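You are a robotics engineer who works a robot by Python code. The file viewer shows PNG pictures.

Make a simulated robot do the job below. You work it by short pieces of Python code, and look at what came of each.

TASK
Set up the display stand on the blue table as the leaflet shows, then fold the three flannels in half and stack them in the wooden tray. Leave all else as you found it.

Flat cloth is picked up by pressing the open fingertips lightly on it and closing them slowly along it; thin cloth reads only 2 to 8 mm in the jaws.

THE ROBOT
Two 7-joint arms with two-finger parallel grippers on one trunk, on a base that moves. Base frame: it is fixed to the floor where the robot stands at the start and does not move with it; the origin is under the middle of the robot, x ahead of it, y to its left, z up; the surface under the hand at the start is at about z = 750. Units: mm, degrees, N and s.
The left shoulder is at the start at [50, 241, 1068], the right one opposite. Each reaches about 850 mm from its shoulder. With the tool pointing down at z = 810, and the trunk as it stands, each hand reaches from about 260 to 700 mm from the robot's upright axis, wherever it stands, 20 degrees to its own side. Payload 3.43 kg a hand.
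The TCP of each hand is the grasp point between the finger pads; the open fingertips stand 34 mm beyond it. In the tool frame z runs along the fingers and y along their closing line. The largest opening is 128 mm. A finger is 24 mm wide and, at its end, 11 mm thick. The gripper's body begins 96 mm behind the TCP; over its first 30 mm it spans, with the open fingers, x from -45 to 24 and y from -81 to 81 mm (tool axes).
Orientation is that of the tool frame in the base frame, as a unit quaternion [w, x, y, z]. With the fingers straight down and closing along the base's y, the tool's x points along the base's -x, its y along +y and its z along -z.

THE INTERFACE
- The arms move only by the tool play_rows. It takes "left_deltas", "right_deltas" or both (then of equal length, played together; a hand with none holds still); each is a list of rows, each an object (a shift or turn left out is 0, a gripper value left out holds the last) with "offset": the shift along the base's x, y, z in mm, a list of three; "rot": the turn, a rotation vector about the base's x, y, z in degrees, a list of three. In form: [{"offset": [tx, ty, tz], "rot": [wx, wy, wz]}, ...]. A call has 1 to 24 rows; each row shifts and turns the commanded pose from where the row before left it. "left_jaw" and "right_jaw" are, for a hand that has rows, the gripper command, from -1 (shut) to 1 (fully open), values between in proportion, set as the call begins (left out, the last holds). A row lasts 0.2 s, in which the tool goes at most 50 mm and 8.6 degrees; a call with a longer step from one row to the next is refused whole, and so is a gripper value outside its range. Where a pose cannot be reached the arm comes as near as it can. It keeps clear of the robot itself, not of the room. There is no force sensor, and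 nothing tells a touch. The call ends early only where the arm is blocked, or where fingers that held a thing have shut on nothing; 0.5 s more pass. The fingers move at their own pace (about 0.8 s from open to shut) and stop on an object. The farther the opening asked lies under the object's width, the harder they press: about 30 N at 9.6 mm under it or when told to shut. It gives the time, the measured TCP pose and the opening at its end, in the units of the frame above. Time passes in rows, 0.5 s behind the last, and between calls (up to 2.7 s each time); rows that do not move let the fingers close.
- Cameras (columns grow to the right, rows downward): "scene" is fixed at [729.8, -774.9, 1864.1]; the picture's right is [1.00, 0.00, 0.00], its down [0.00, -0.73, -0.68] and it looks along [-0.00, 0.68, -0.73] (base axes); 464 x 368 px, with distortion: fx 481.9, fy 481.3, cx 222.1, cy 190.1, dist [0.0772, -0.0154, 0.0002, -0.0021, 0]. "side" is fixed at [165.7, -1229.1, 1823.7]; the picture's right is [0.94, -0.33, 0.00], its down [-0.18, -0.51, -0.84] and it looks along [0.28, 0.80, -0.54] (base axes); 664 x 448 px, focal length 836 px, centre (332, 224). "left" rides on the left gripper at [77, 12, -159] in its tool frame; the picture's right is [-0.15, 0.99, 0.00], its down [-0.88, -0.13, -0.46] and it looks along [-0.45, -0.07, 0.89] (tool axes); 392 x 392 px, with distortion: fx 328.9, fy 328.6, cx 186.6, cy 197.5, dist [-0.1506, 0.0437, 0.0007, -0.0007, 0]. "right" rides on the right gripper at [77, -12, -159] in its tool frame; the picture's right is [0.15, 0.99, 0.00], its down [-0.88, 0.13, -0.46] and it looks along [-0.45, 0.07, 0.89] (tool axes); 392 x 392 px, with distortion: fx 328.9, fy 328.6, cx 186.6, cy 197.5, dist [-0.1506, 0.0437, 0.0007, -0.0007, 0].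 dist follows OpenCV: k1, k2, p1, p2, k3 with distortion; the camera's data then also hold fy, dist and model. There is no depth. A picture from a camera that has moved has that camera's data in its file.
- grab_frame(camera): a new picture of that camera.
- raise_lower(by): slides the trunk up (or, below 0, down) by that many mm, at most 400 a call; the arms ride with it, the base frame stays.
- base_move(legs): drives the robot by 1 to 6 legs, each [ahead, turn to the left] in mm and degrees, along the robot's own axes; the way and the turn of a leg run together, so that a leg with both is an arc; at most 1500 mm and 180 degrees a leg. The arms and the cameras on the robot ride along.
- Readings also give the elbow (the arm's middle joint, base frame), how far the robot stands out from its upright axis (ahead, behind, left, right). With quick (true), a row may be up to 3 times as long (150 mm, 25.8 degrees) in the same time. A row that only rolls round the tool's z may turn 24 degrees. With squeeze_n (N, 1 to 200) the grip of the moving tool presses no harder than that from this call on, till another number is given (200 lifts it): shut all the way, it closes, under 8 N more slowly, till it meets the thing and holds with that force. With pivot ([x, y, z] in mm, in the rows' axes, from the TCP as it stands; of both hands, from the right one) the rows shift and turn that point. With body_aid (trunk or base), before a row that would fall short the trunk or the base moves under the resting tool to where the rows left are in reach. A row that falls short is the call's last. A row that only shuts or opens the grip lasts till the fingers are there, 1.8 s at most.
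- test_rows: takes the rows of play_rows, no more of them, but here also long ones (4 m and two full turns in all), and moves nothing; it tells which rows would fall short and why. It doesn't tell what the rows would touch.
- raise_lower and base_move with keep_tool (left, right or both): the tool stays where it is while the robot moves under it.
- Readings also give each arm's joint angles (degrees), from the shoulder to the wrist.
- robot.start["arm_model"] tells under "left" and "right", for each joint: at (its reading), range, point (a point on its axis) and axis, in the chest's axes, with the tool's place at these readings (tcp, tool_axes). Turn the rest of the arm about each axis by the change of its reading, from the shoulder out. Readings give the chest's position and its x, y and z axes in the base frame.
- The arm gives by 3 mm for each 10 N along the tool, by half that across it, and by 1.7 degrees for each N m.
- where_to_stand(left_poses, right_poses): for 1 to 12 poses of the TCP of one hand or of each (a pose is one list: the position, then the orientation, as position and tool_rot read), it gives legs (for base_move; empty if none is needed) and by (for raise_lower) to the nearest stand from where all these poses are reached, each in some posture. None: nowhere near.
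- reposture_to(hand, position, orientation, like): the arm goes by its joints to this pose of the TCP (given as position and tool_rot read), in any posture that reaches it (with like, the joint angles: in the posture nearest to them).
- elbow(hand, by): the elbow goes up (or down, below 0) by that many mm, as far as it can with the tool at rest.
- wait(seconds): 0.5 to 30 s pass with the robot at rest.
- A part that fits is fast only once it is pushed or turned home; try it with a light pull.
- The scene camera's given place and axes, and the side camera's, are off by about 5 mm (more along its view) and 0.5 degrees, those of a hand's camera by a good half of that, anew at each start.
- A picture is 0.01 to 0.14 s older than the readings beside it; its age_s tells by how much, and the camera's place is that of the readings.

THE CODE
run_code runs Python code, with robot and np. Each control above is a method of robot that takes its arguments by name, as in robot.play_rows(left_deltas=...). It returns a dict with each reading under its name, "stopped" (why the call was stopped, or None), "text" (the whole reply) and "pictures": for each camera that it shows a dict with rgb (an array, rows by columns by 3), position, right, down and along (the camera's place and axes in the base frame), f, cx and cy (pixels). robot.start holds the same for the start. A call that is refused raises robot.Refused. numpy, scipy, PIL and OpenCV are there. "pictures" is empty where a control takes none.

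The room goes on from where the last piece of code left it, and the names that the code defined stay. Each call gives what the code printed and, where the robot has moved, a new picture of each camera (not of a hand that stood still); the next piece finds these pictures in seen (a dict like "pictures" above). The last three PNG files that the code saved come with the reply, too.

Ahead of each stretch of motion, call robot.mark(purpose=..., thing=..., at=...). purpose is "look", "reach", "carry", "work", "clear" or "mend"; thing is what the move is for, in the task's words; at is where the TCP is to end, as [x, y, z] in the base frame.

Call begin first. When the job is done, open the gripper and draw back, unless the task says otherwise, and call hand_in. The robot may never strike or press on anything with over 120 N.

Request:
begin()

```text
The code runs in /workdir/runs/start0.
time: 0.0
left_position: [389.7, 326.9, 987.8]
left_tool_rot: [0.001, -0.001, 1.0, 0.0]
left_gripper_width: 128.1
left_joint angles: [-23.0, 124.4, 35.5, 109.9, 122.1, -86.4, 36.3]
left_elbow: [137.0, 491.0, 1231.0]
right_position: [440.4, 5.1, 951.6]
right_tool_rot: [0.0, 0.001, 1.0, 0.0]
right_gripper_width: 128.1
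right_joint angles: [104.3, 10.5, -86.5, 85.0, -76.4, 97.2, -104.2]
right_elbow: [349.0, -278.0, 1145.0]
trunk travel left (down, up): [-239.0, 162.0]
robot x, y, heading: [2.6, -2.4, -0.1]
stands out: [480.0, 280.0, 560.0, 340.0]
chest position: [0.0, -0.0, 1067.7]
chest axes: [[1.0, 0.0, 0.0], [0.0, 1.0, 0.0], [0.0, 0.0, 1.0]]
at 0 s; pictures: scene, right, left, side
```

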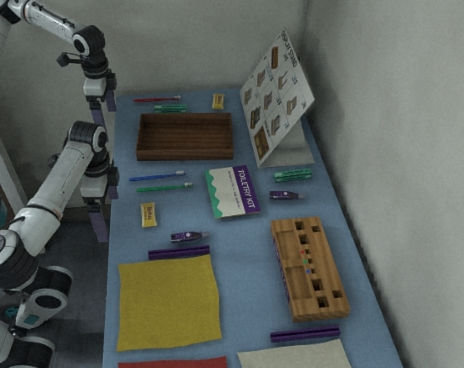

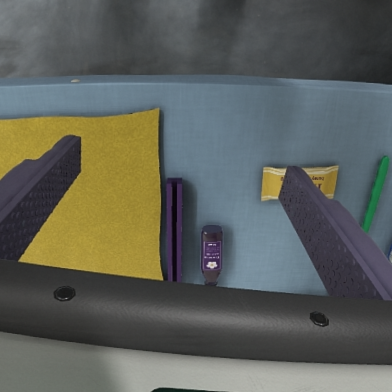

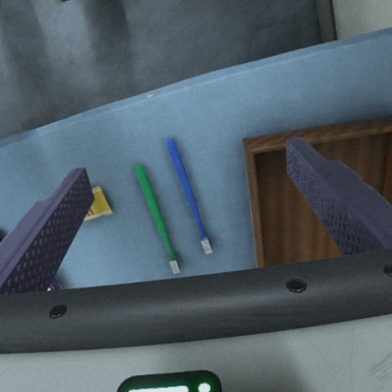

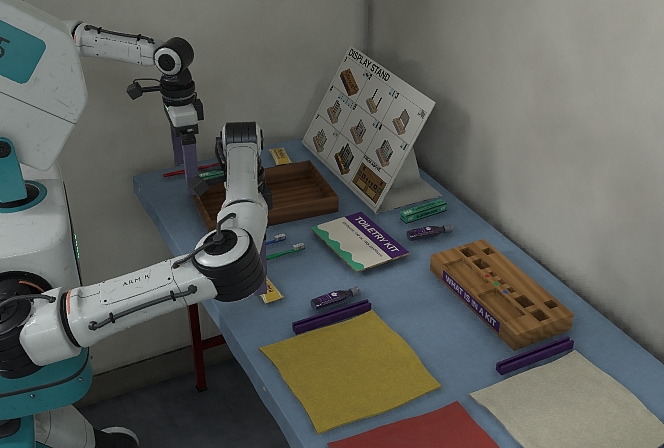

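```python
from PIL import Image
import cv2, os
print(robot.start.keys())
print({k:(v if k!='rgb' else v.shape) for k,v in robot.start['pictures']['scene'].items()})
print(robot.start['arm_model'])
def up(img, box=None, s=3, name='a.png'):
    im=Image.fromarray(np.asarray(img).astype(np.uint8))
    if box: im=im.crop(box)
    im=im.resize((int(im.width*s),int(im.height*s)),Image.LANCZOS); im.save(name)
P=robot.start['pictures']
up(P['scene']['rgb'],None,3,'scene.png')
up(P['side']['rgb'],None,2,'side.png')
up(P['side']['rgb'],(295,35,450,220),6,'leaf.png')
```

```text
dict_keys(['stopped', 'text', 'time', 'left_position', 'left_tool_rot', 'left_gripper_width', 'left_joint angles', 'left_elbow', 'right_position', 'right_tool_rot', 'right_gripper_width', 'right_joint angles', 'right_elbow', 'trunk travel left (down, up)', 'robot x, y, heading', 'stands out', 'chest position', 'chest axes', 'pictures', 'arm_model'])
{'position': array([ 729.8, -774.9, 1864.1]), 'right': array([1.    , 0.0047, 0.    ]), 'down': array([ 0.0034, -0.7305, -0.6829]), 'along': array([-0.0032,  0.6829, -0.7305]), 'f': 481.9, 'cx': 222.1, 'cy': 190.1, 'fy': 481.3, 'dist': array([ 0.0772, -0.0154,  0.0002, -0.0021,  0.    ]), 'model': 'radial', 'age_s': 0.043, 'rgb': (368, 464, 3)}
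{'left': {'at': [-22.95, 124.35, 35.5, 109.9, 122.1, -86.42, 36.29], 'range': [[-66.0, 170.0], [-23.0, 147.0], [-147.0, 147.0], [2.0, 144.0], [-164.0, 164.0], [-115.0, 115.0], [-172.0, 172.0]], 'point': [[50.0, 176.7, 0.0], [50.0, 241.1, 0.0], [70.5, 317.9, 48.3], [137.0, 490.5, 163.6], [224.8, 447.3, 168.4], [389.2, 327.1, 156.1], [389.3, 327.0, 101.1]], 'axis': [[0.0, -1.0, 0.0], [0.9208, 0.0, -0.39], [-0.2201, -0.8256, -0.5196], [0.2726, 0.4594, -0.8454], [-0.8058, 0.5892, 0.0603], [-0.5903, -0.8072, -0.0005], [-0.0019, 0.0008, 1.0]], 'slides': [False, False, False, False, False, False, False], 'tcp': [389.6, 326.9, -79.9], 'tool_axes': [[-1.0, -0.002, -0.0019], [-0.002, 1.0, -0.0008], [0.0019, -0.0008, -1.0]]}, 'right': {'at': [104.35, 10.52, -86.49, 85.01, -76.38, 97.18, -104.17], 'range': [[-66.0, 170.0], [-23.0, 147.0], [-147.0, 147.0], [2.0, 144.0], [-164.0, 164.0], [-115.0, 115.0], [-172.0, 172.0]], 'point': [[50.0, -176.8, 0.0], [50.0, -241.2, 0.0], [138.6, -258.1, 22.7], [348.5, -278.1, 77.6], [390.6, -191.2, 94.3], [440.3, 5.0, 119.9], [440.3, 5.0, 64.9]], 'axis': [[0.0, -1.0, 0.0], [0.2478, 0.0, -0.9688], [0.9525, -0.1827, 0.2436], [-0.2582, -0.0602, 0.9642], [0.2437, 0.9617, 0.1253], [-0.9694, 0.2457, 0.0], [0.0001, 0.0004, -1.0]], 'slides': [False, False, False, False, False, False, False], 'tcp': [440.4, 5.1, -116.1], 'tool_axes': [[-1.0, 0.001, -0.0001], [0.001, 1.0, 0.0004], [0.0001, 0.0004, -1.0]]}}
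at 0 s; pictures: scene.png, side.png, leaf.png
```

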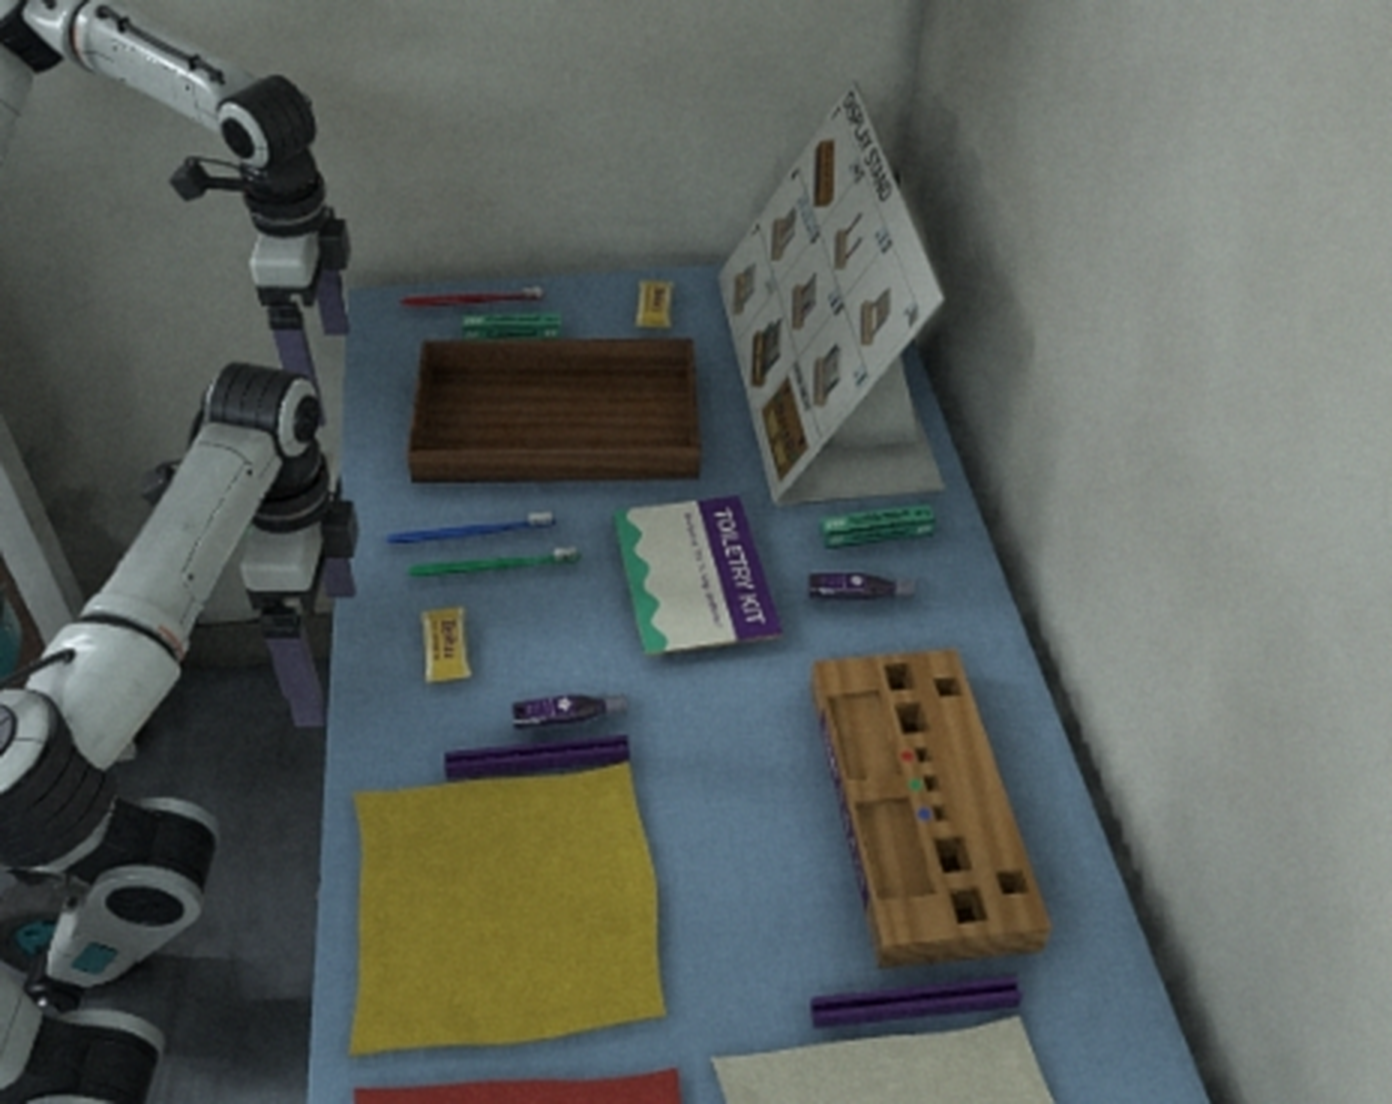

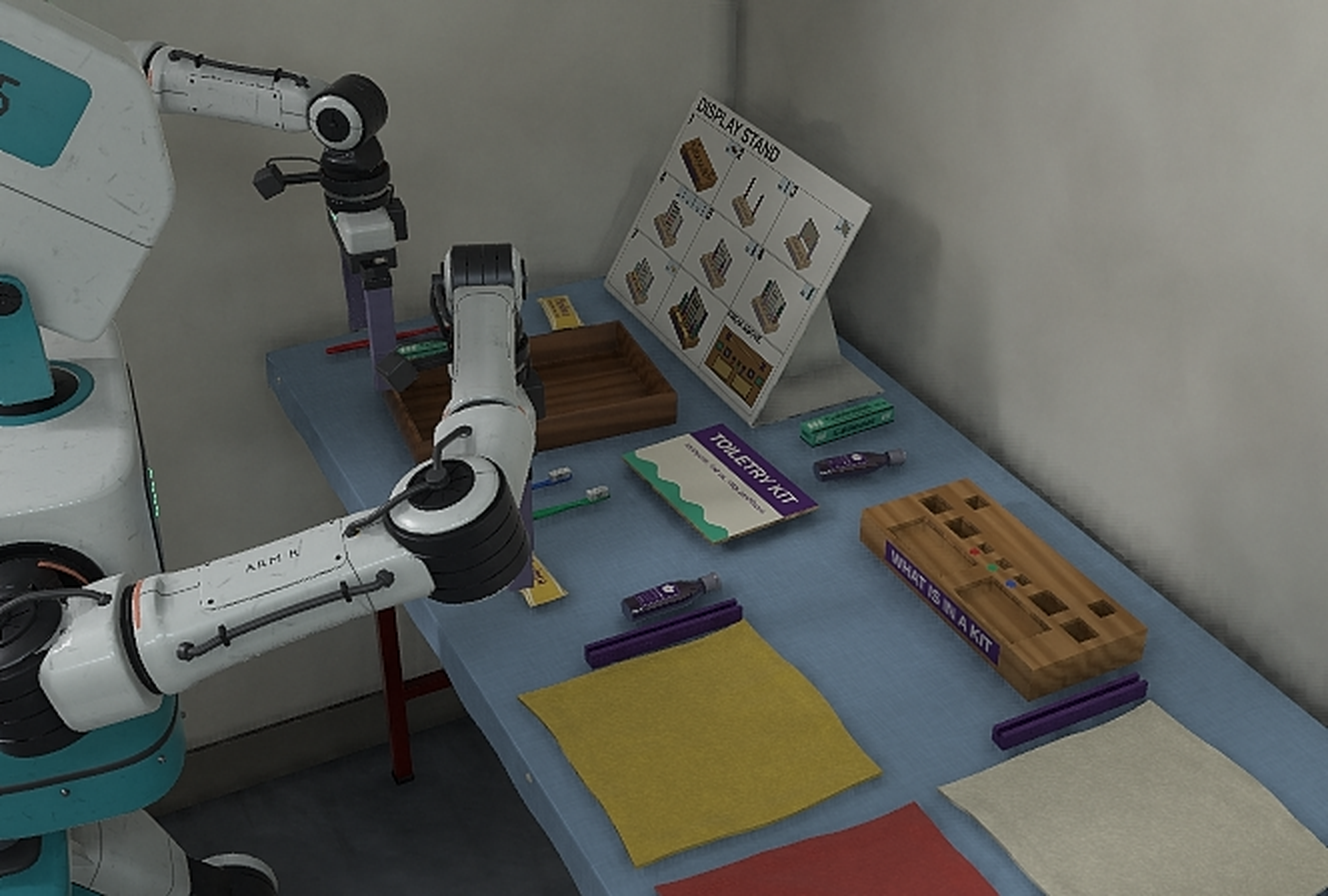

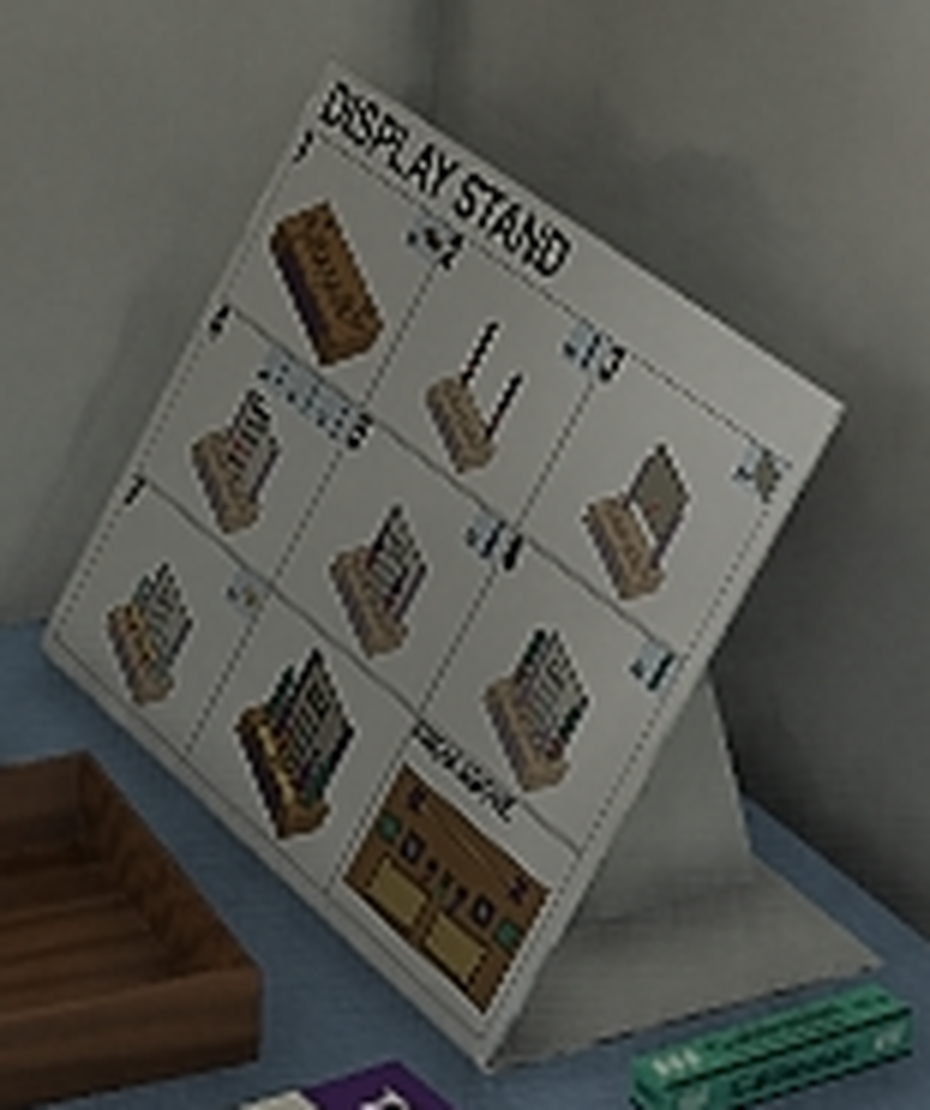

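```python
from scipy.spatial.transform import Rotation as Rot
def Kd(p):
    K=np.array([[p['f'],0,p['cx']],[0,p.get('fy',p['f']),p['cy']],[0,0,1.]])
    d=np.array(p['dist'],float) if p.get('dist') is not None else np.zeros(5)
    return K,d
def Rc(p): return np.array([p['right'],p['down'],p['along']],float).T
def ray(p,uv):
    K,d=Kd(p)
    n=cv2.undistortPointsIter(np.array([[uv]],float),K,d,None,None,(3,50,1e-9))[0,0]
    v=Rc(p)@np.array([n[0],n[1],1]); return np.array(p['position'],float),v/np.linalg.norm(v)
def onz(p,uv,z):
    o,v=ray(p,uv); return o+v*(z-o[2])/v[2]
def proj(p,X):
    K,d=Kd(p); X=np.atleast_2d(np.array(X,float))
    c=(X-np.array(p['position']))@Rc(p)
    uv,_=cv2.projectPoints(c.reshape(-1,1,3),np.zeros(3),np.zeros(3),K,d); return uv.reshape(-1,2)
def tri(*a):
    A=np.zeros((3,3));b=np.zeros(3);R=[]
    for p,uv in a:
        o,v=ray(p,uv);M=np.eye(3)-np.outer(v,v);A+=M;b+=M@o;R.append((o,M))
    X=np.linalg.solve(A,b); return X,[round(float(np.linalg.norm(M@(X-o))),1) for o,M in R]
def avg(cam,n=6):
    ims=[]
    for i in range(n):
        p=robot.grab_frame(camera=cam)['pictures'][cam]; ims.append(p['rgb'].astype(float))
    p=dict(p); p['rgb']=np.clip(np.mean(ims,0),0,255).astype(np.uint8); return p
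def ortho(p,x0,x1,y0,y1,z,s=2,name=None,grid=50,gain=1.0):
    # picture: up = +x, left = +y
    ys=y1-np.arange(int((y1-y0)*s))/s; xs=x1-np.arange(int((x1-x0)*s))/s
    Y,X=np.meshgrid(ys,xs); pts=np.stack([X,Y,np.full_like(X,z)],-1).reshape(-1,3)
    c=(pts-np.array(p['position']))@Rc(p); K,d=Kd(p)
    n=c[:,:2]/np.maximum(c[:,2:],1e-3); r2=(n**2).sum(1)
    k=1+d[0]*r2+d[1]*r2**2
    u=n[:,0]*k+2*d[2]*n[:,0]*n[:,1]+d[3]*(r2+2*n[:,0]**2); v=n[:,1]*k+d[2]*(r2+2*n[:,1]**2)+2*d[3]*n[:,0]*n[:,1]
    u=u*K[0,0]+K[0,2]; v=v*K[1,1]+K[1,2]; bad=(c[:,2]<1)|(r2>1.5); u[bad]=-10;v[bad]=-10
    im=cv2.remap(p['rgb'],u.reshape(X.shape).astype(np.float32),v.reshape(X.shape).astype(np.float32),cv2.INTER_CUBIC)
    im=np.clip(im*gain,0,255).astype(np.uint8)
    if grid:
        ov=im.copy()
        for gx in np.arange(np.ceil(x0/grid)*grid,x1,grid):
            r=int(round((x1-gx)*s)); cv2.line(ov,(0,r),(im.shape[1],r),(255,255,255),1)
        for gy in np.arange(np.ceil(y0/grid)*grid,y1,grid):
            cc=int(round((y1-gy)*s)); cv2.line(ov,(cc,0),(cc,im.shape[0]),(255,255,255),1)
        im=cv2.addWeighted(im,0.75,ov,0.25,0)
        for gx in np.arange(np.ceil(x0/grid)*grid,x1,grid):
            cv2.putText(im,str(int(gx)),(2,int((x1-gx)*s)-2),0,0.42,(255,255,0),1)
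        for gy in np.arange(np.ceil(y0/grid)*grid,y1,grid):
            cv2.putText(im,str(int(gy)),(int((y1-gy)*s)+2,12),0,0.42,(255,255,0),1)
    if name: Image.fromarray(im).save(name)
    return im
S0=avg('scene',8); D0=avg('side',8)
for nm,a,b in [('yellow NW',(356/3,795/3),(519/2,696/2)),('yellow SW',(352/3,1054/3),(638/2,865/2)),('yellow SE',(665/3,1016/3),(881/2,773/2)),('white',(712/3,1058/3),(940/2,789/2)),('leaf top L',(854/3,81/3),(701/2,91/2)),('leaf top R',(943/3,298/3),(872/2,205/2)),('leaf bot R',(777/3,502/3),(752/2,426/2)),('leaf bot L',(719/3,272/3),(604/2,283/2)),('red dot',(907/3,756/3),(975/2,551/2)),('green dot',(916/3,785/3),(992/2,567/2)),('blue dot',(924/3,814/3),(1011/2,583/2)),('sign',(644/3,654/3),(721/2,544/2)),('sign2',(783/3,635/3),(819/2,508/2)),('sign3',(614/3,510/3),(623/2,456/2))]:
    X,e=tri((S0,np.array(a)-.5),(D0,np.array(b)-.5)); print(nm,X.round(1),e)
ortho(S0,400,1150,-650,750,750,1.1,'o1.png',gain=1.4); ortho(D0,400,1150,-650,750,750,1.1,'o2.png',gain=1.4)
```

```text
yellow NW [441.1 -16.8 752.9] [0.3, 0.3]
yellow SW [ 478.5 -264.9  757.1] [0.9, 0.9]
yellow SE [ 724.8 -231.1  754.6] [0.7, 0.7]
white [ 763.2 -269.2  758.5] [0.9, 0.9]
leaf top L [ 942.2  832.7 1001.1] [2.5, 2.5]
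leaf top R [ 992.8  393.7 1010.6] [1.9, 1.9]
leaf bot R [844.9 381.9 743.4] [1.9, 1.9]
leaf bot L [789.5 812.1 743.9] [0.5, 0.5]
red dot [941.9   1.  792.5] [1.5, 1.5]
green dot [946.3 -28.9 791.1] [2.1, 2.1]
blue dot [949.6 -61.2 793.1] [1.6, 1.6]
sign [703.9 130.9 773.5] [2.9, 2.9]
sign2 [840.7 172.6 759.1] [0.9, 0.9]
sign3 [666.2 349.3 759.3] [0.4, 0.4]
at 0 s; pictures: o1.png, o2.png
```

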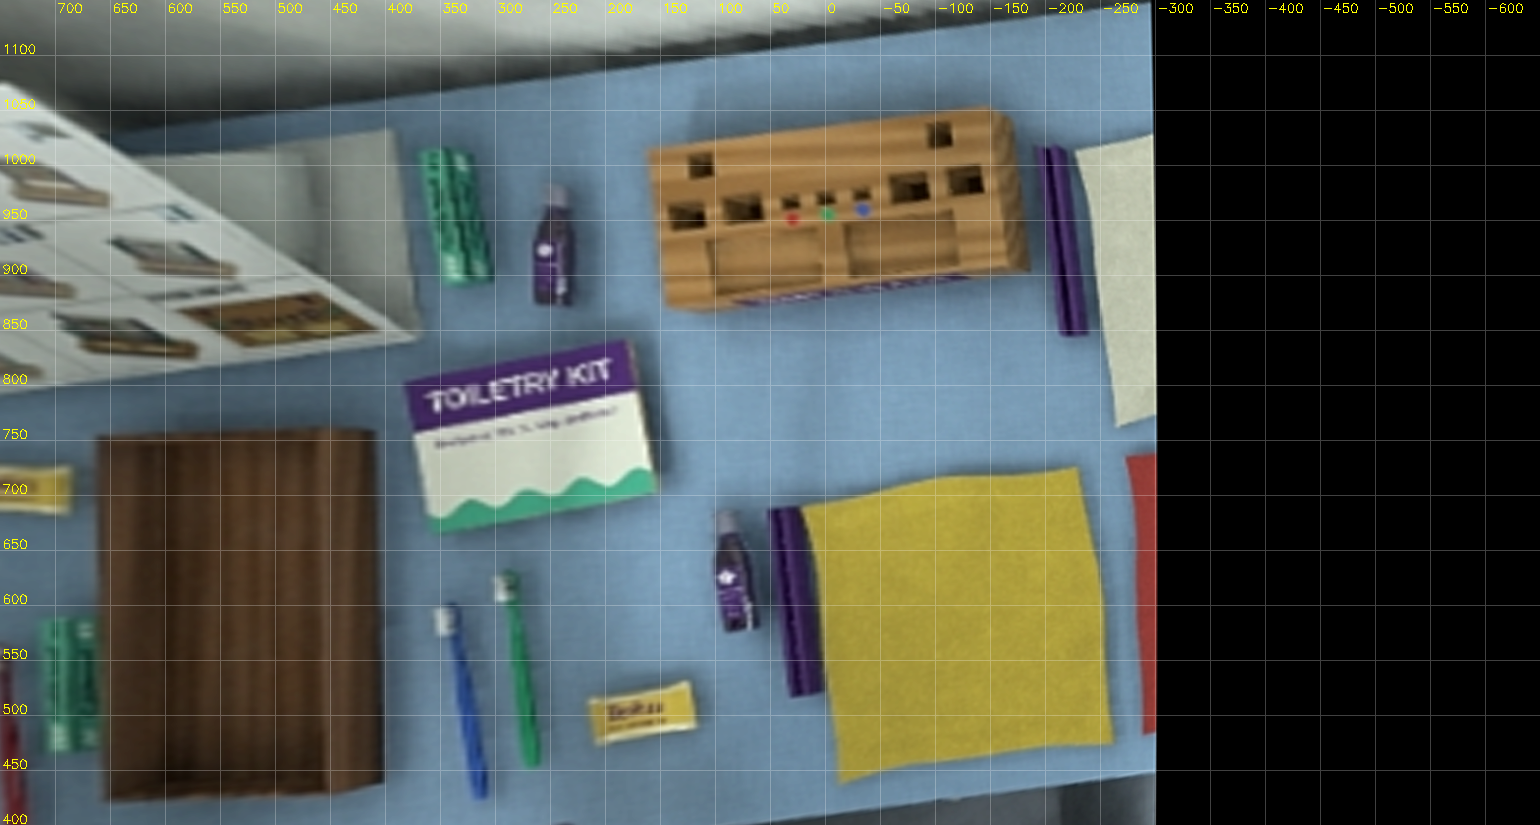

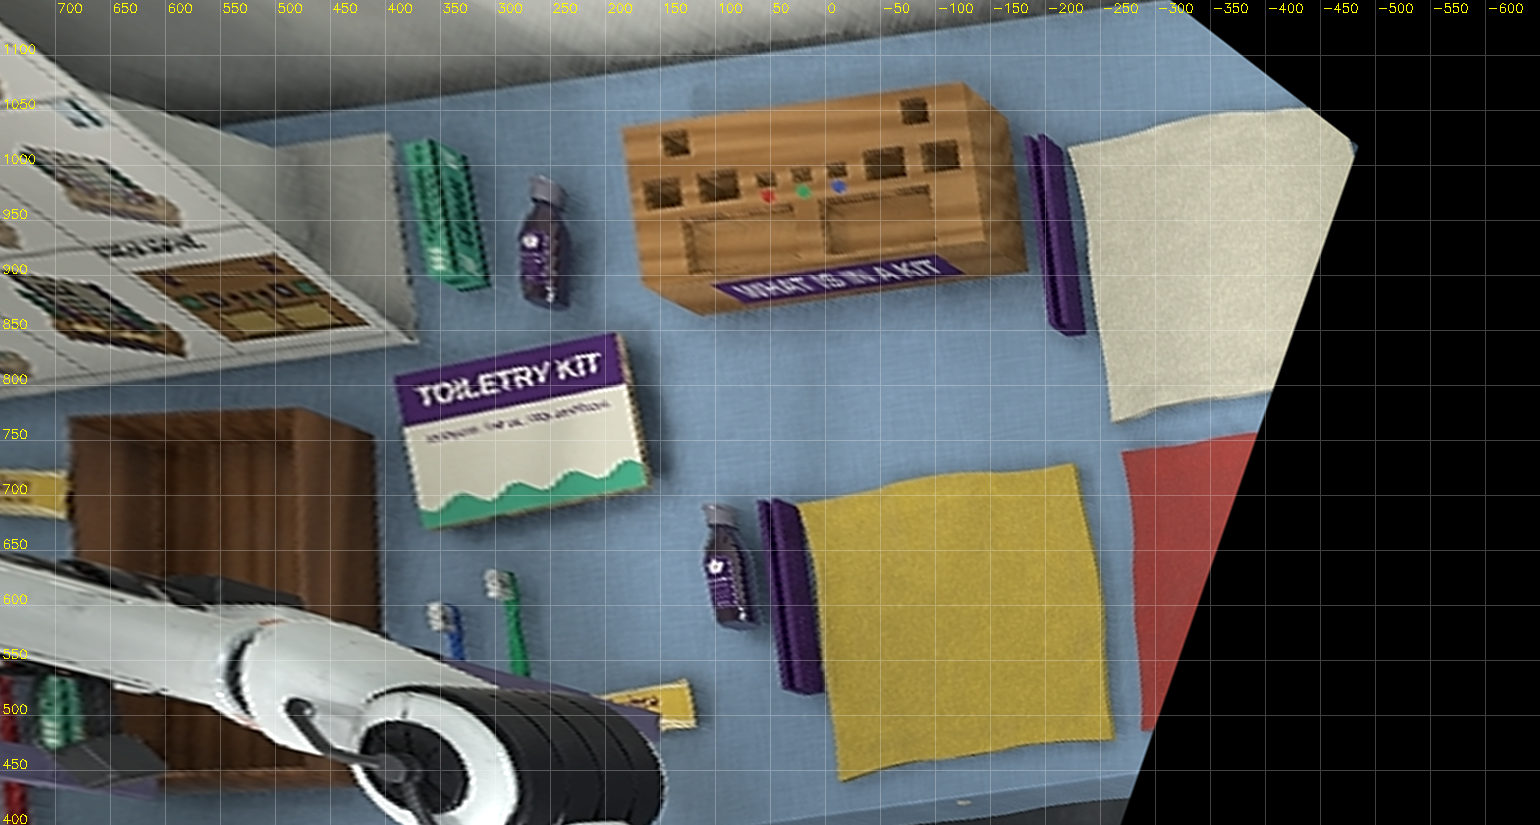

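```python
def ony(p,uv,y):
    o,v=ray(p,uv); return o+v*(y-o[1])/v[1]
print('green light',ony(D0,(77,245),0).round(), ony(D0,(90,265),-50).round(),ony(D0,(92,300),-50).round())
for uv in [(70,280),(72,300),(50,345),(30,320)]: print(uv,[onz(S0,uv,z).round() for z in (0,100,200,300)])
print('leg foot',onz(D0,(201,390),0).round(), 'wheel',onz(D0,(135,435),100).round(),onz(D0,(135,435),200).round())
print('edge',onz(S0,(104,360),750).round(),onz(S0,(116,98),750).round(),onz(D0,(134,178),750).round(),onz(D0,(300,446),750).round())
up(D0['rgb']*1.0,(295,190,430,285),9,'a.png'); up(np.clip(S0['rgb']*1.5,0,255),(190,155,320,235),9,'b.png')
up(np.clip(D0['rgb']*1.8,0,255),(0,150,330,448),4,'c.png')
q=[0,0,1,0]
for poses in ([[950,335,765]+q],[[930,245,765]+q],[[1000,0,765]+q]):
    print(robot.where_to_stand(left_poses=poses)['text'])
print(robot.where_to_stand(right_poses=[[930,-215,765]+q])['text'])
```

```text
green light [ 147.    0. 1047.] [ 162.  -50. 1036.] [154. -50. 966.]
(70, 280) [array([ 46., 414.,   0.]), array([ 82., 351., 100.]), array([119., 287., 200.]), array([156., 223., 300.])]
(72, 300) [array([ 77., 314.,   0.]), array([112., 256., 100.]), array([147., 197., 200.]), array([182., 139., 300.])]
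(50, 345) [array([ 36., 112.,   0.]), array([ 73.,  65., 100.]), array([110.,  17., 200.]), array([147., -31., 300.])]
(30, 320) [array([-75., 222.,  -0.]), array([-31., 169., 100.]), array([ 12., 115., 200.]), array([ 55.,  62., 300.])]
leg foot [413. 703.   0.] wheel [192. 484. 100.] [191. 385. 200.]
edge [ 450. -283.  750.] [318. 747. 750.] [308. 743. 750.] [ 441. -279.  750.]
legs: [[0.0, 56.3], [270.4, 0.0], [0.0, -116.3]]
by: 0.0
legs: [[0.0, 45.0], [212.1, 0.0], [0.0, -105.0]]
by: 0.0
legs: [[0.0, -33.7], [270.4, 0.0], [0.0, -26.3]]
by: -200.0
legs: [[0.0, -45.0], [318.2, 0.0], [0.0, 135.0]]
by: 0.0
at 0 s; pictures: scene, side, a.png, b.png, c.png
```

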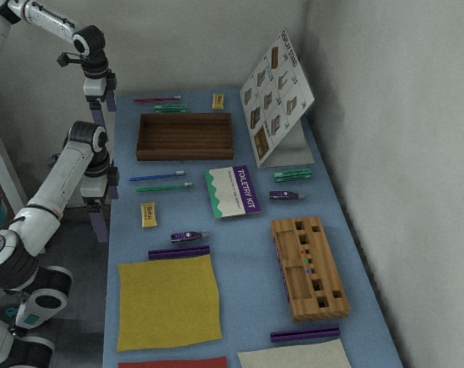

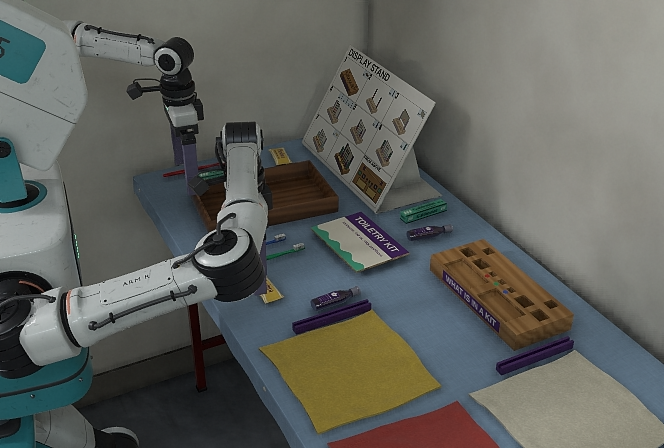

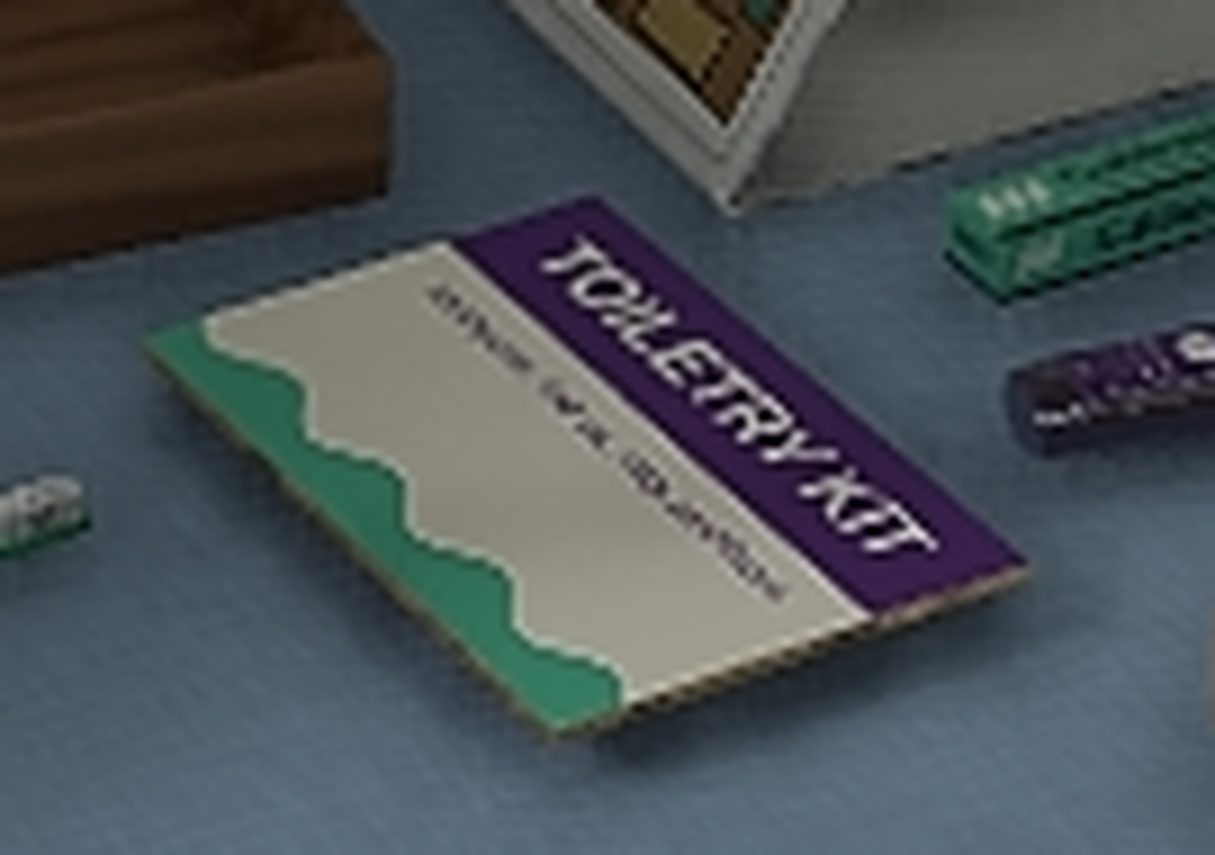

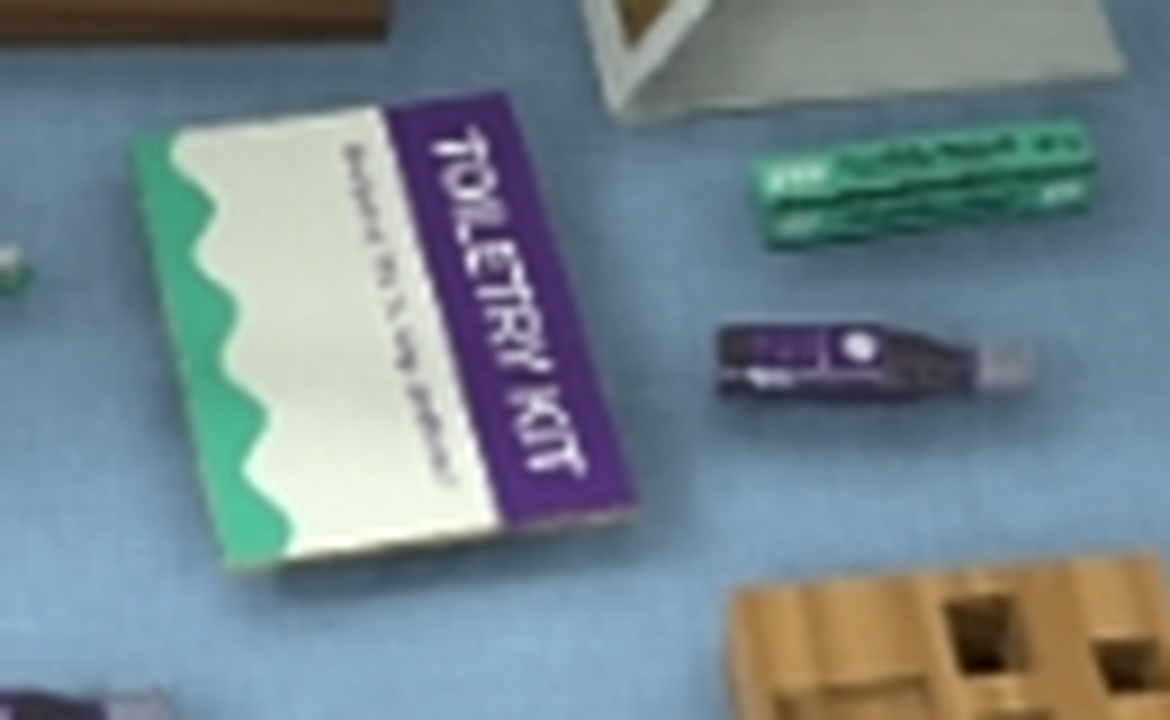

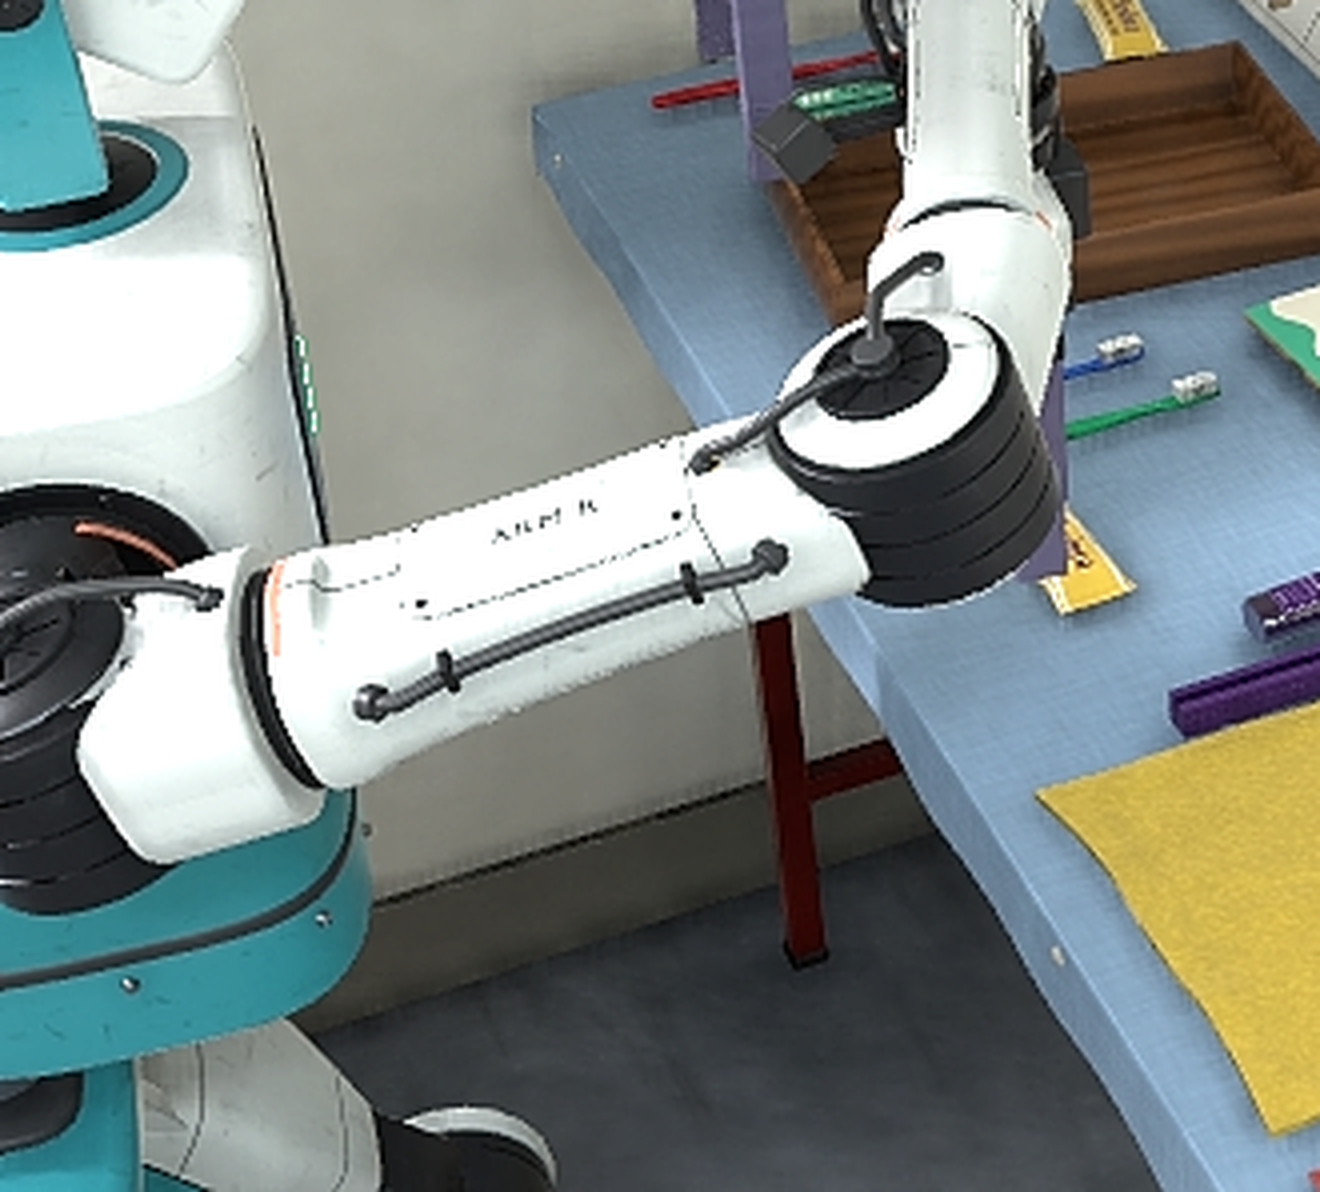

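```python
AM=robot.start['arm_model']
ST=dict(robot.start)
def q2R(q): return Rot.from_quat([q[1],q[2],q[3],q[0]]).as_matrix()
def R2q(R):
    x,y,z,w=Rot.from_matrix(R).as_quat(); return [float(w),float(x),float(y),float(z)]
def RV(v): return Rot.from_rotvec(np.radians(v)).as_matrix()
def Rz(a): return RV([0,0,a])
def Ry(a): return RV([0,a,0])
def Rx(a): return RV([a,0,0])
R0=np.diag([-1.,1,-1])
def ori(yaw=0,tilt=0,roll=0,side=0):
    # tilt: from straight down towards the yaw direction; roll about the tool's z; side: about the yawed x
    return Rz(yaw)@Rx(side)@Ry(-tilt)@R0@Rz(roll)
def pose(h): return np.array(ST[h+'_position'],float),q2R(ST[h+'_tool_rot'])
CMD={h:pose(h) for h in('left','right')}
def upd(r,show=True):
    for k,v in r.items():
        if k not in('pictures','text'): ST[k]=v
    if show:
        if r.get('stopped'): print('STOPPED:',r['stopped'])
    return r
def rep(*hs):
    for h in hs or ('left','right'):
        p,R=pose(h); cp,cR=CMD[h]
        print(h,p.round(1),'err',(p-cp).round(1),np.degrees(Rot.from_matrix(R@cR.T).as_rotvec()).round(1),'w',ST[h+'_gripper_width'],'q',np.round(ST[h+'_joint angles']),'elb',ST[h+'_elbow'])
    print('t',ST['time'],'base',ST['robot x, y, heading'],'chest',ST['chest position'])
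def seg(p0,Ra,p1,Rb,step=45,astep=8.0,n=None):
    rv=Rot.from_matrix(Rb@Ra.T).as_rotvec()
    if n is None: n=max(1,int(np.ceil(max(np.linalg.norm(p1-p0)/step,np.degrees(np.linalg.norm(rv))/astep)-1e-6)))
    return [(p0+(p1-p0)*i/n, Rot.from_rotvec(rv*i/n).as_matrix()@Ra) for i in range(1,n+1)]
def path(h,wps,step=45,astep=8.0,start=None):
    p,R=start or CMD[h]; out=[]
    for w in wps:
        p1=np.array(w[0],float) if w[0] is not None else p; R1=w[1] if len(w)>1 and w[1] is not None else R
        out+=seg(p,R,p1,R1,w[2] if len(w)>2 else step,astep,w[3] if len(w)>3 else None); p,R=p1,R1
    return out
def torows(h,ps,start=None):
    p,R=start or CMD[h]; rows=[]
    for p1,R1 in ps:
        rows.append({'offset':[float(x) for x in p1-p],'rot':[float(x) for x in np.degrees(Rot.from_matrix(R1@R.T).as_rotvec())]}); p,R=p1,R1
    return rows
def jaw(w): return float(np.clip(w/64.-1,-1,1))
def play(L=None,Rr=None,lw=None,rw=None,**kw):
    P_={'left':L,'right':Rr}; P_={h:list(v) for h,v in P_.items() if v}
    n=max(len(v) for v in P_.values())
    for h in P_: P_[h]+= [P_[h][-1]]*(n-len(P_[h]))
    for i in range(0,n,24):
        a=dict(kw)
        for h,v in P_.items():
            a[h+'_deltas']=torows(h,v[i:i+24]); w=lw if h=='left' else rw
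            if w is not None and i==0: a[h+'_jaw']=jaw(w)
        r=upd(robot.play_rows(**a))
        for h,v in P_.items(): CMD[h]=v[i:i+24][-1]
        if r.get('stopped'):
            print(r['text'][:900])
            for h in P_: CMD[h]=pose(h)
            break
    return r
def go(h,wps,w=None,step=45,astep=8.0,**kw):
    ps=path(h,wps,step,astep)
    return play(L=ps,lw=w,**kw) if h=='left' else play(Rr=ps,rw=w,**kw)
def test(h,wps,start=None):
    ps=[];p,R=CMD[h]
    for w in wps:
        p=np.array(w[0],float) if w[0] is not None else p; R=w[1] if len(w)>1 and w[1] is not None else R; ps.append((p,R))
    r=robot.test_rows(**{h+'_deltas':torows(h,ps)}); print(r['text']); return r
def mark(purpose,thing,at): robot.mark(purpose=purpose,thing=thing,at=[float(x) for x in at])
def fk(h,q,full=False):
    m=AM[h]; R=np.eye(3); t=np.zeros(3); pts=[];axs=[]
    for i in range(7):
        a=np.array(m['axis'][i]);a=a/np.linalg.norm(a); p=np.array(m['point'][i])
        pts.append(R@p+t); axs.append(R@a)
        Ri=cv2.Rodrigues(a*np.radians(q[i]-m['at'][i]))[0]
        t=R@(p-Ri@p)+t; R=R@Ri
    P=R@np.array(m['tcp'])+t; RR=R@np.array(m['tool_axes']).T
    return (P,RR,np.array(pts),np.array(axs)) if full else (P,RR)
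def ik(h,p,R,q0,base=None,it=80,center=0.0):
    if base is None: base=(*ST['robot x, y, heading'],ST['chest position'][2])
    B=Rz(base[2]); pc=B.T@(np.array(p,float)-[base[0],base[1],base[3]]); Rt=B.T@R
    rg=np.array(AM[h]['range']); q=np.array(q0,float); mid=rg.mean(1); half=(rg[:,1]-rg[:,0])/2
    for k in range(it):
        P,RR,pts,axs=fk(h,q,True)
        e=np.r_[(pc-P)/300,cv2.Rodrigues(Rt@RR.T)[0].ravel()]
        J=np.vstack([np.cross(axs,P-pts).T/300,axs.T])
        Ji=J.T@np.linalg.inv(J@J.T+2e-3*np.eye(6))
        dq=Ji@e
        if center and k<it-8:
            g=-((q-mid)/half)**5*center; dq+=(np.eye(7)-np.linalg.pinv(J)@J)@g
        m=np.abs(dq).max()
        if m>0.3: dq*=0.3/m
        q=np.clip(q+np.degrees(dq),rg[:,0]+1,rg[:,1]-1)
        if not center and np.linalg.norm(e)<1e-3: break
    P,RR,pts,axs=fk(h,q,True)
    err=np.linalg.norm(pc-P)+300*np.linalg.norm(cv2.Rodrigues(Rt@RR.T)[0])
    marg=np.minimum(q-rg[:,0],rg[:,1]-q).min()
    return q,err,marg,B@pts[3]+[base[0],base[1],base[3]]
def campose(h,p,R):
    c=dict(robot.start['pictures'][h]); p0=np.array(robot.start[h+'_position']);Rs=q2R(robot.start[h+'_tool_rot'])
    c['position']=p+R@Rs.T@(c['position']-p0)
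    for k in('right','down','along'): c[k]=R@Rs.T@c[k]
    return c
LEAF=[[942,833,1001],[993,394,1010],[845,382,743],[790,812,744]]
for p,R in [([700,560,1010],ori(10,42,0)),([700,560,1010],ori(10,42,-8)),([710,560,1010],ori(12,46,-8))]:
    c=campose('left',np.array(p,float),R); print(c['position'].round(),proj(c,LEAF).round().tolist()); test('left',[(p,R)])
```

```text
[ 537.  543. 1077.] [[371.0, 240.0], [52.0, 282.0], [20.0, 52.0], [359.0, 13.0]]
every row is in reach
[ 538.  532. 1076.] [[348.0, 260.0], [27.0, 266.0], [25.0, 27.0], [365.0, 40.0]]
every row is in reach
[ 545.  526. 1065.] [[342.0, 246.0], [18.0, 250.0], [12.0, -0.0], [369.0, 22.0]]
every row is in reach
at 0 s; pictures: scene, side
```

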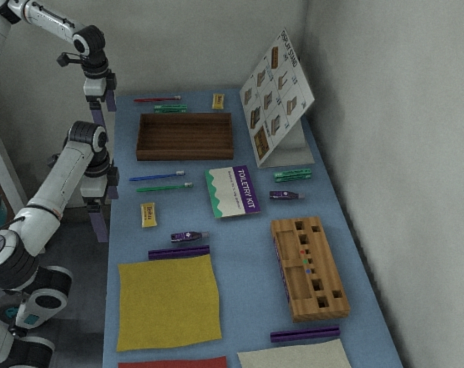

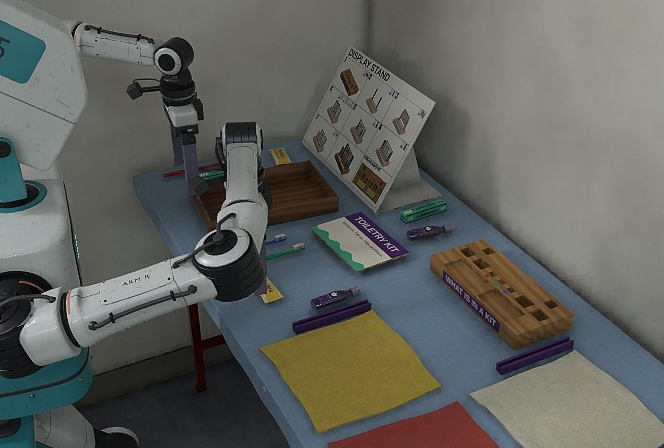

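```python
mark('look','leaflet',[710,560,1015])
r=go('left',[([710,560,1015],ori(11,46,-8))]); rep()
LF1=avg('left',8)
def warpleaf(c,name,s=3.0,gain=1.0):
    A,B,C,D=[np.array(x,float) for x in LEAF]
    W,H=int(445*s),int(310*s)
    a,b=np.meshgrid(np.linspace(-.02,1.02,W),np.linspace(-.02,1.02,H))
    X=(A*(1-a[...,None])+B*a[...,None])*(1-b[...,None])+(D*(1-a[...,None])+C*a[...,None])*b[...,None]
    uv=proj(c,X.reshape(-1,3)).reshape(H,W,2).astype(np.float32)
    im=cv2.remap(c['rgb'],uv[...,0],uv[...,1],cv2.INTER_LANCZOS4)
    Image.fromarray(np.clip(im*gain,0,255).astype(np.uint8)).save(name)
warpleaf(LF1,'leaf.png',3.3,1.3)
```

```text
left [ 709.5  560.1 1015. ] err [-0.5  0.1  0. ] [-0.   0.2 -0.1] w 128.1 q [-61. 134.  46.  43. 119. -45.   8.] elb [252.0, 455.0, 1166.0]
right [440.2   5.  951.8] err [-0.2 -0.1  0.2] [0.  0.  0.1] w 128.1 q [ 104.   10.  -86.   85.  -76.   97. -104.] elb [348.0, -278.0, 1145.0]
t 2.4 base [2.6, -2.4, -0.1] chest [-0.2, -0.1, 1067.8]
at 2 s; pictures: scene, left, side, leaf.png
```

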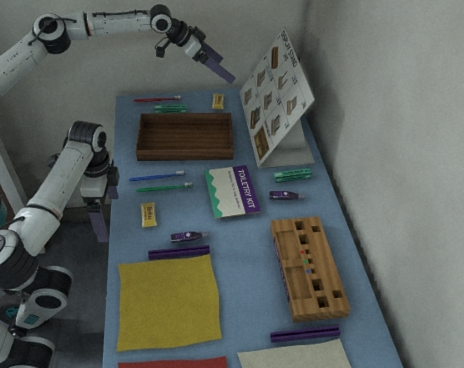

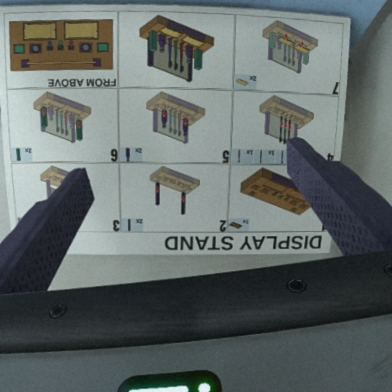

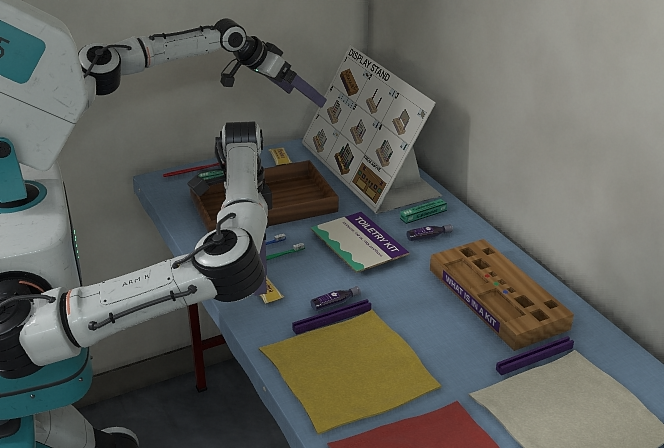

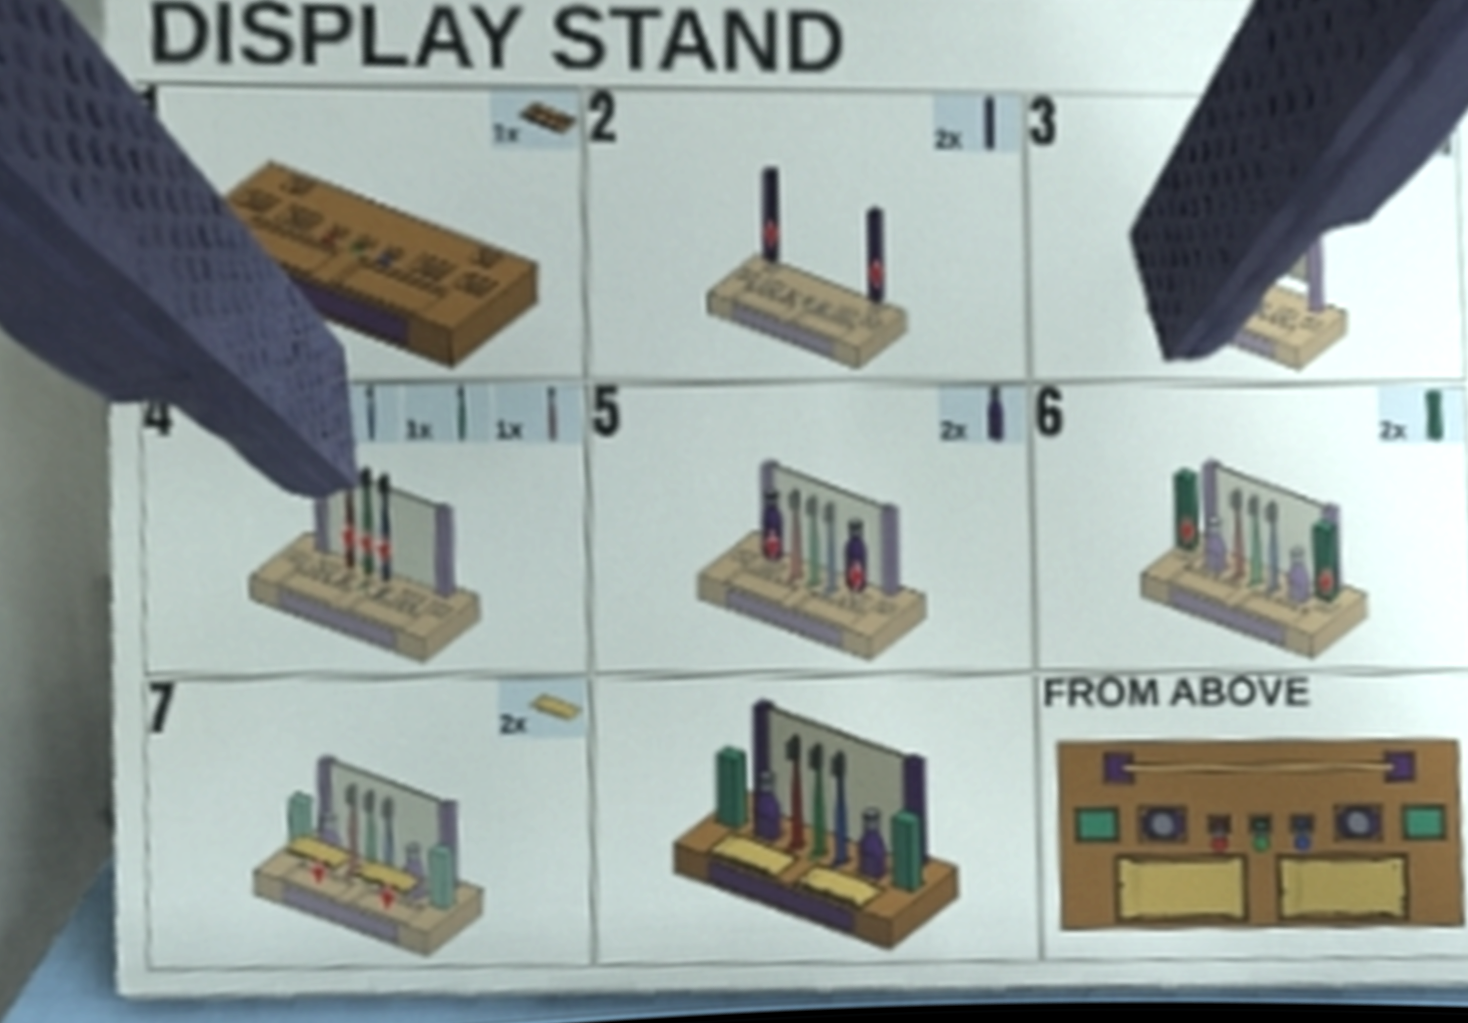

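```python
LF1=avg('left',16)
im=LF1['rgb'][::-1,::-1]
up(im,(170,290,392,392),7,'a.png')
S1=avg('scene',12); D1=avg('side',12)
up(np.clip(D1['rgb']*1.6,0,255),(280,230,600,385),5,'b.png')
up(np.clip(S1['rgb']*1.5,0,255),(110,80,260,170),9,'c.png')
```

```text
at 2 s; pictures: a.png, b.png, c.png
```

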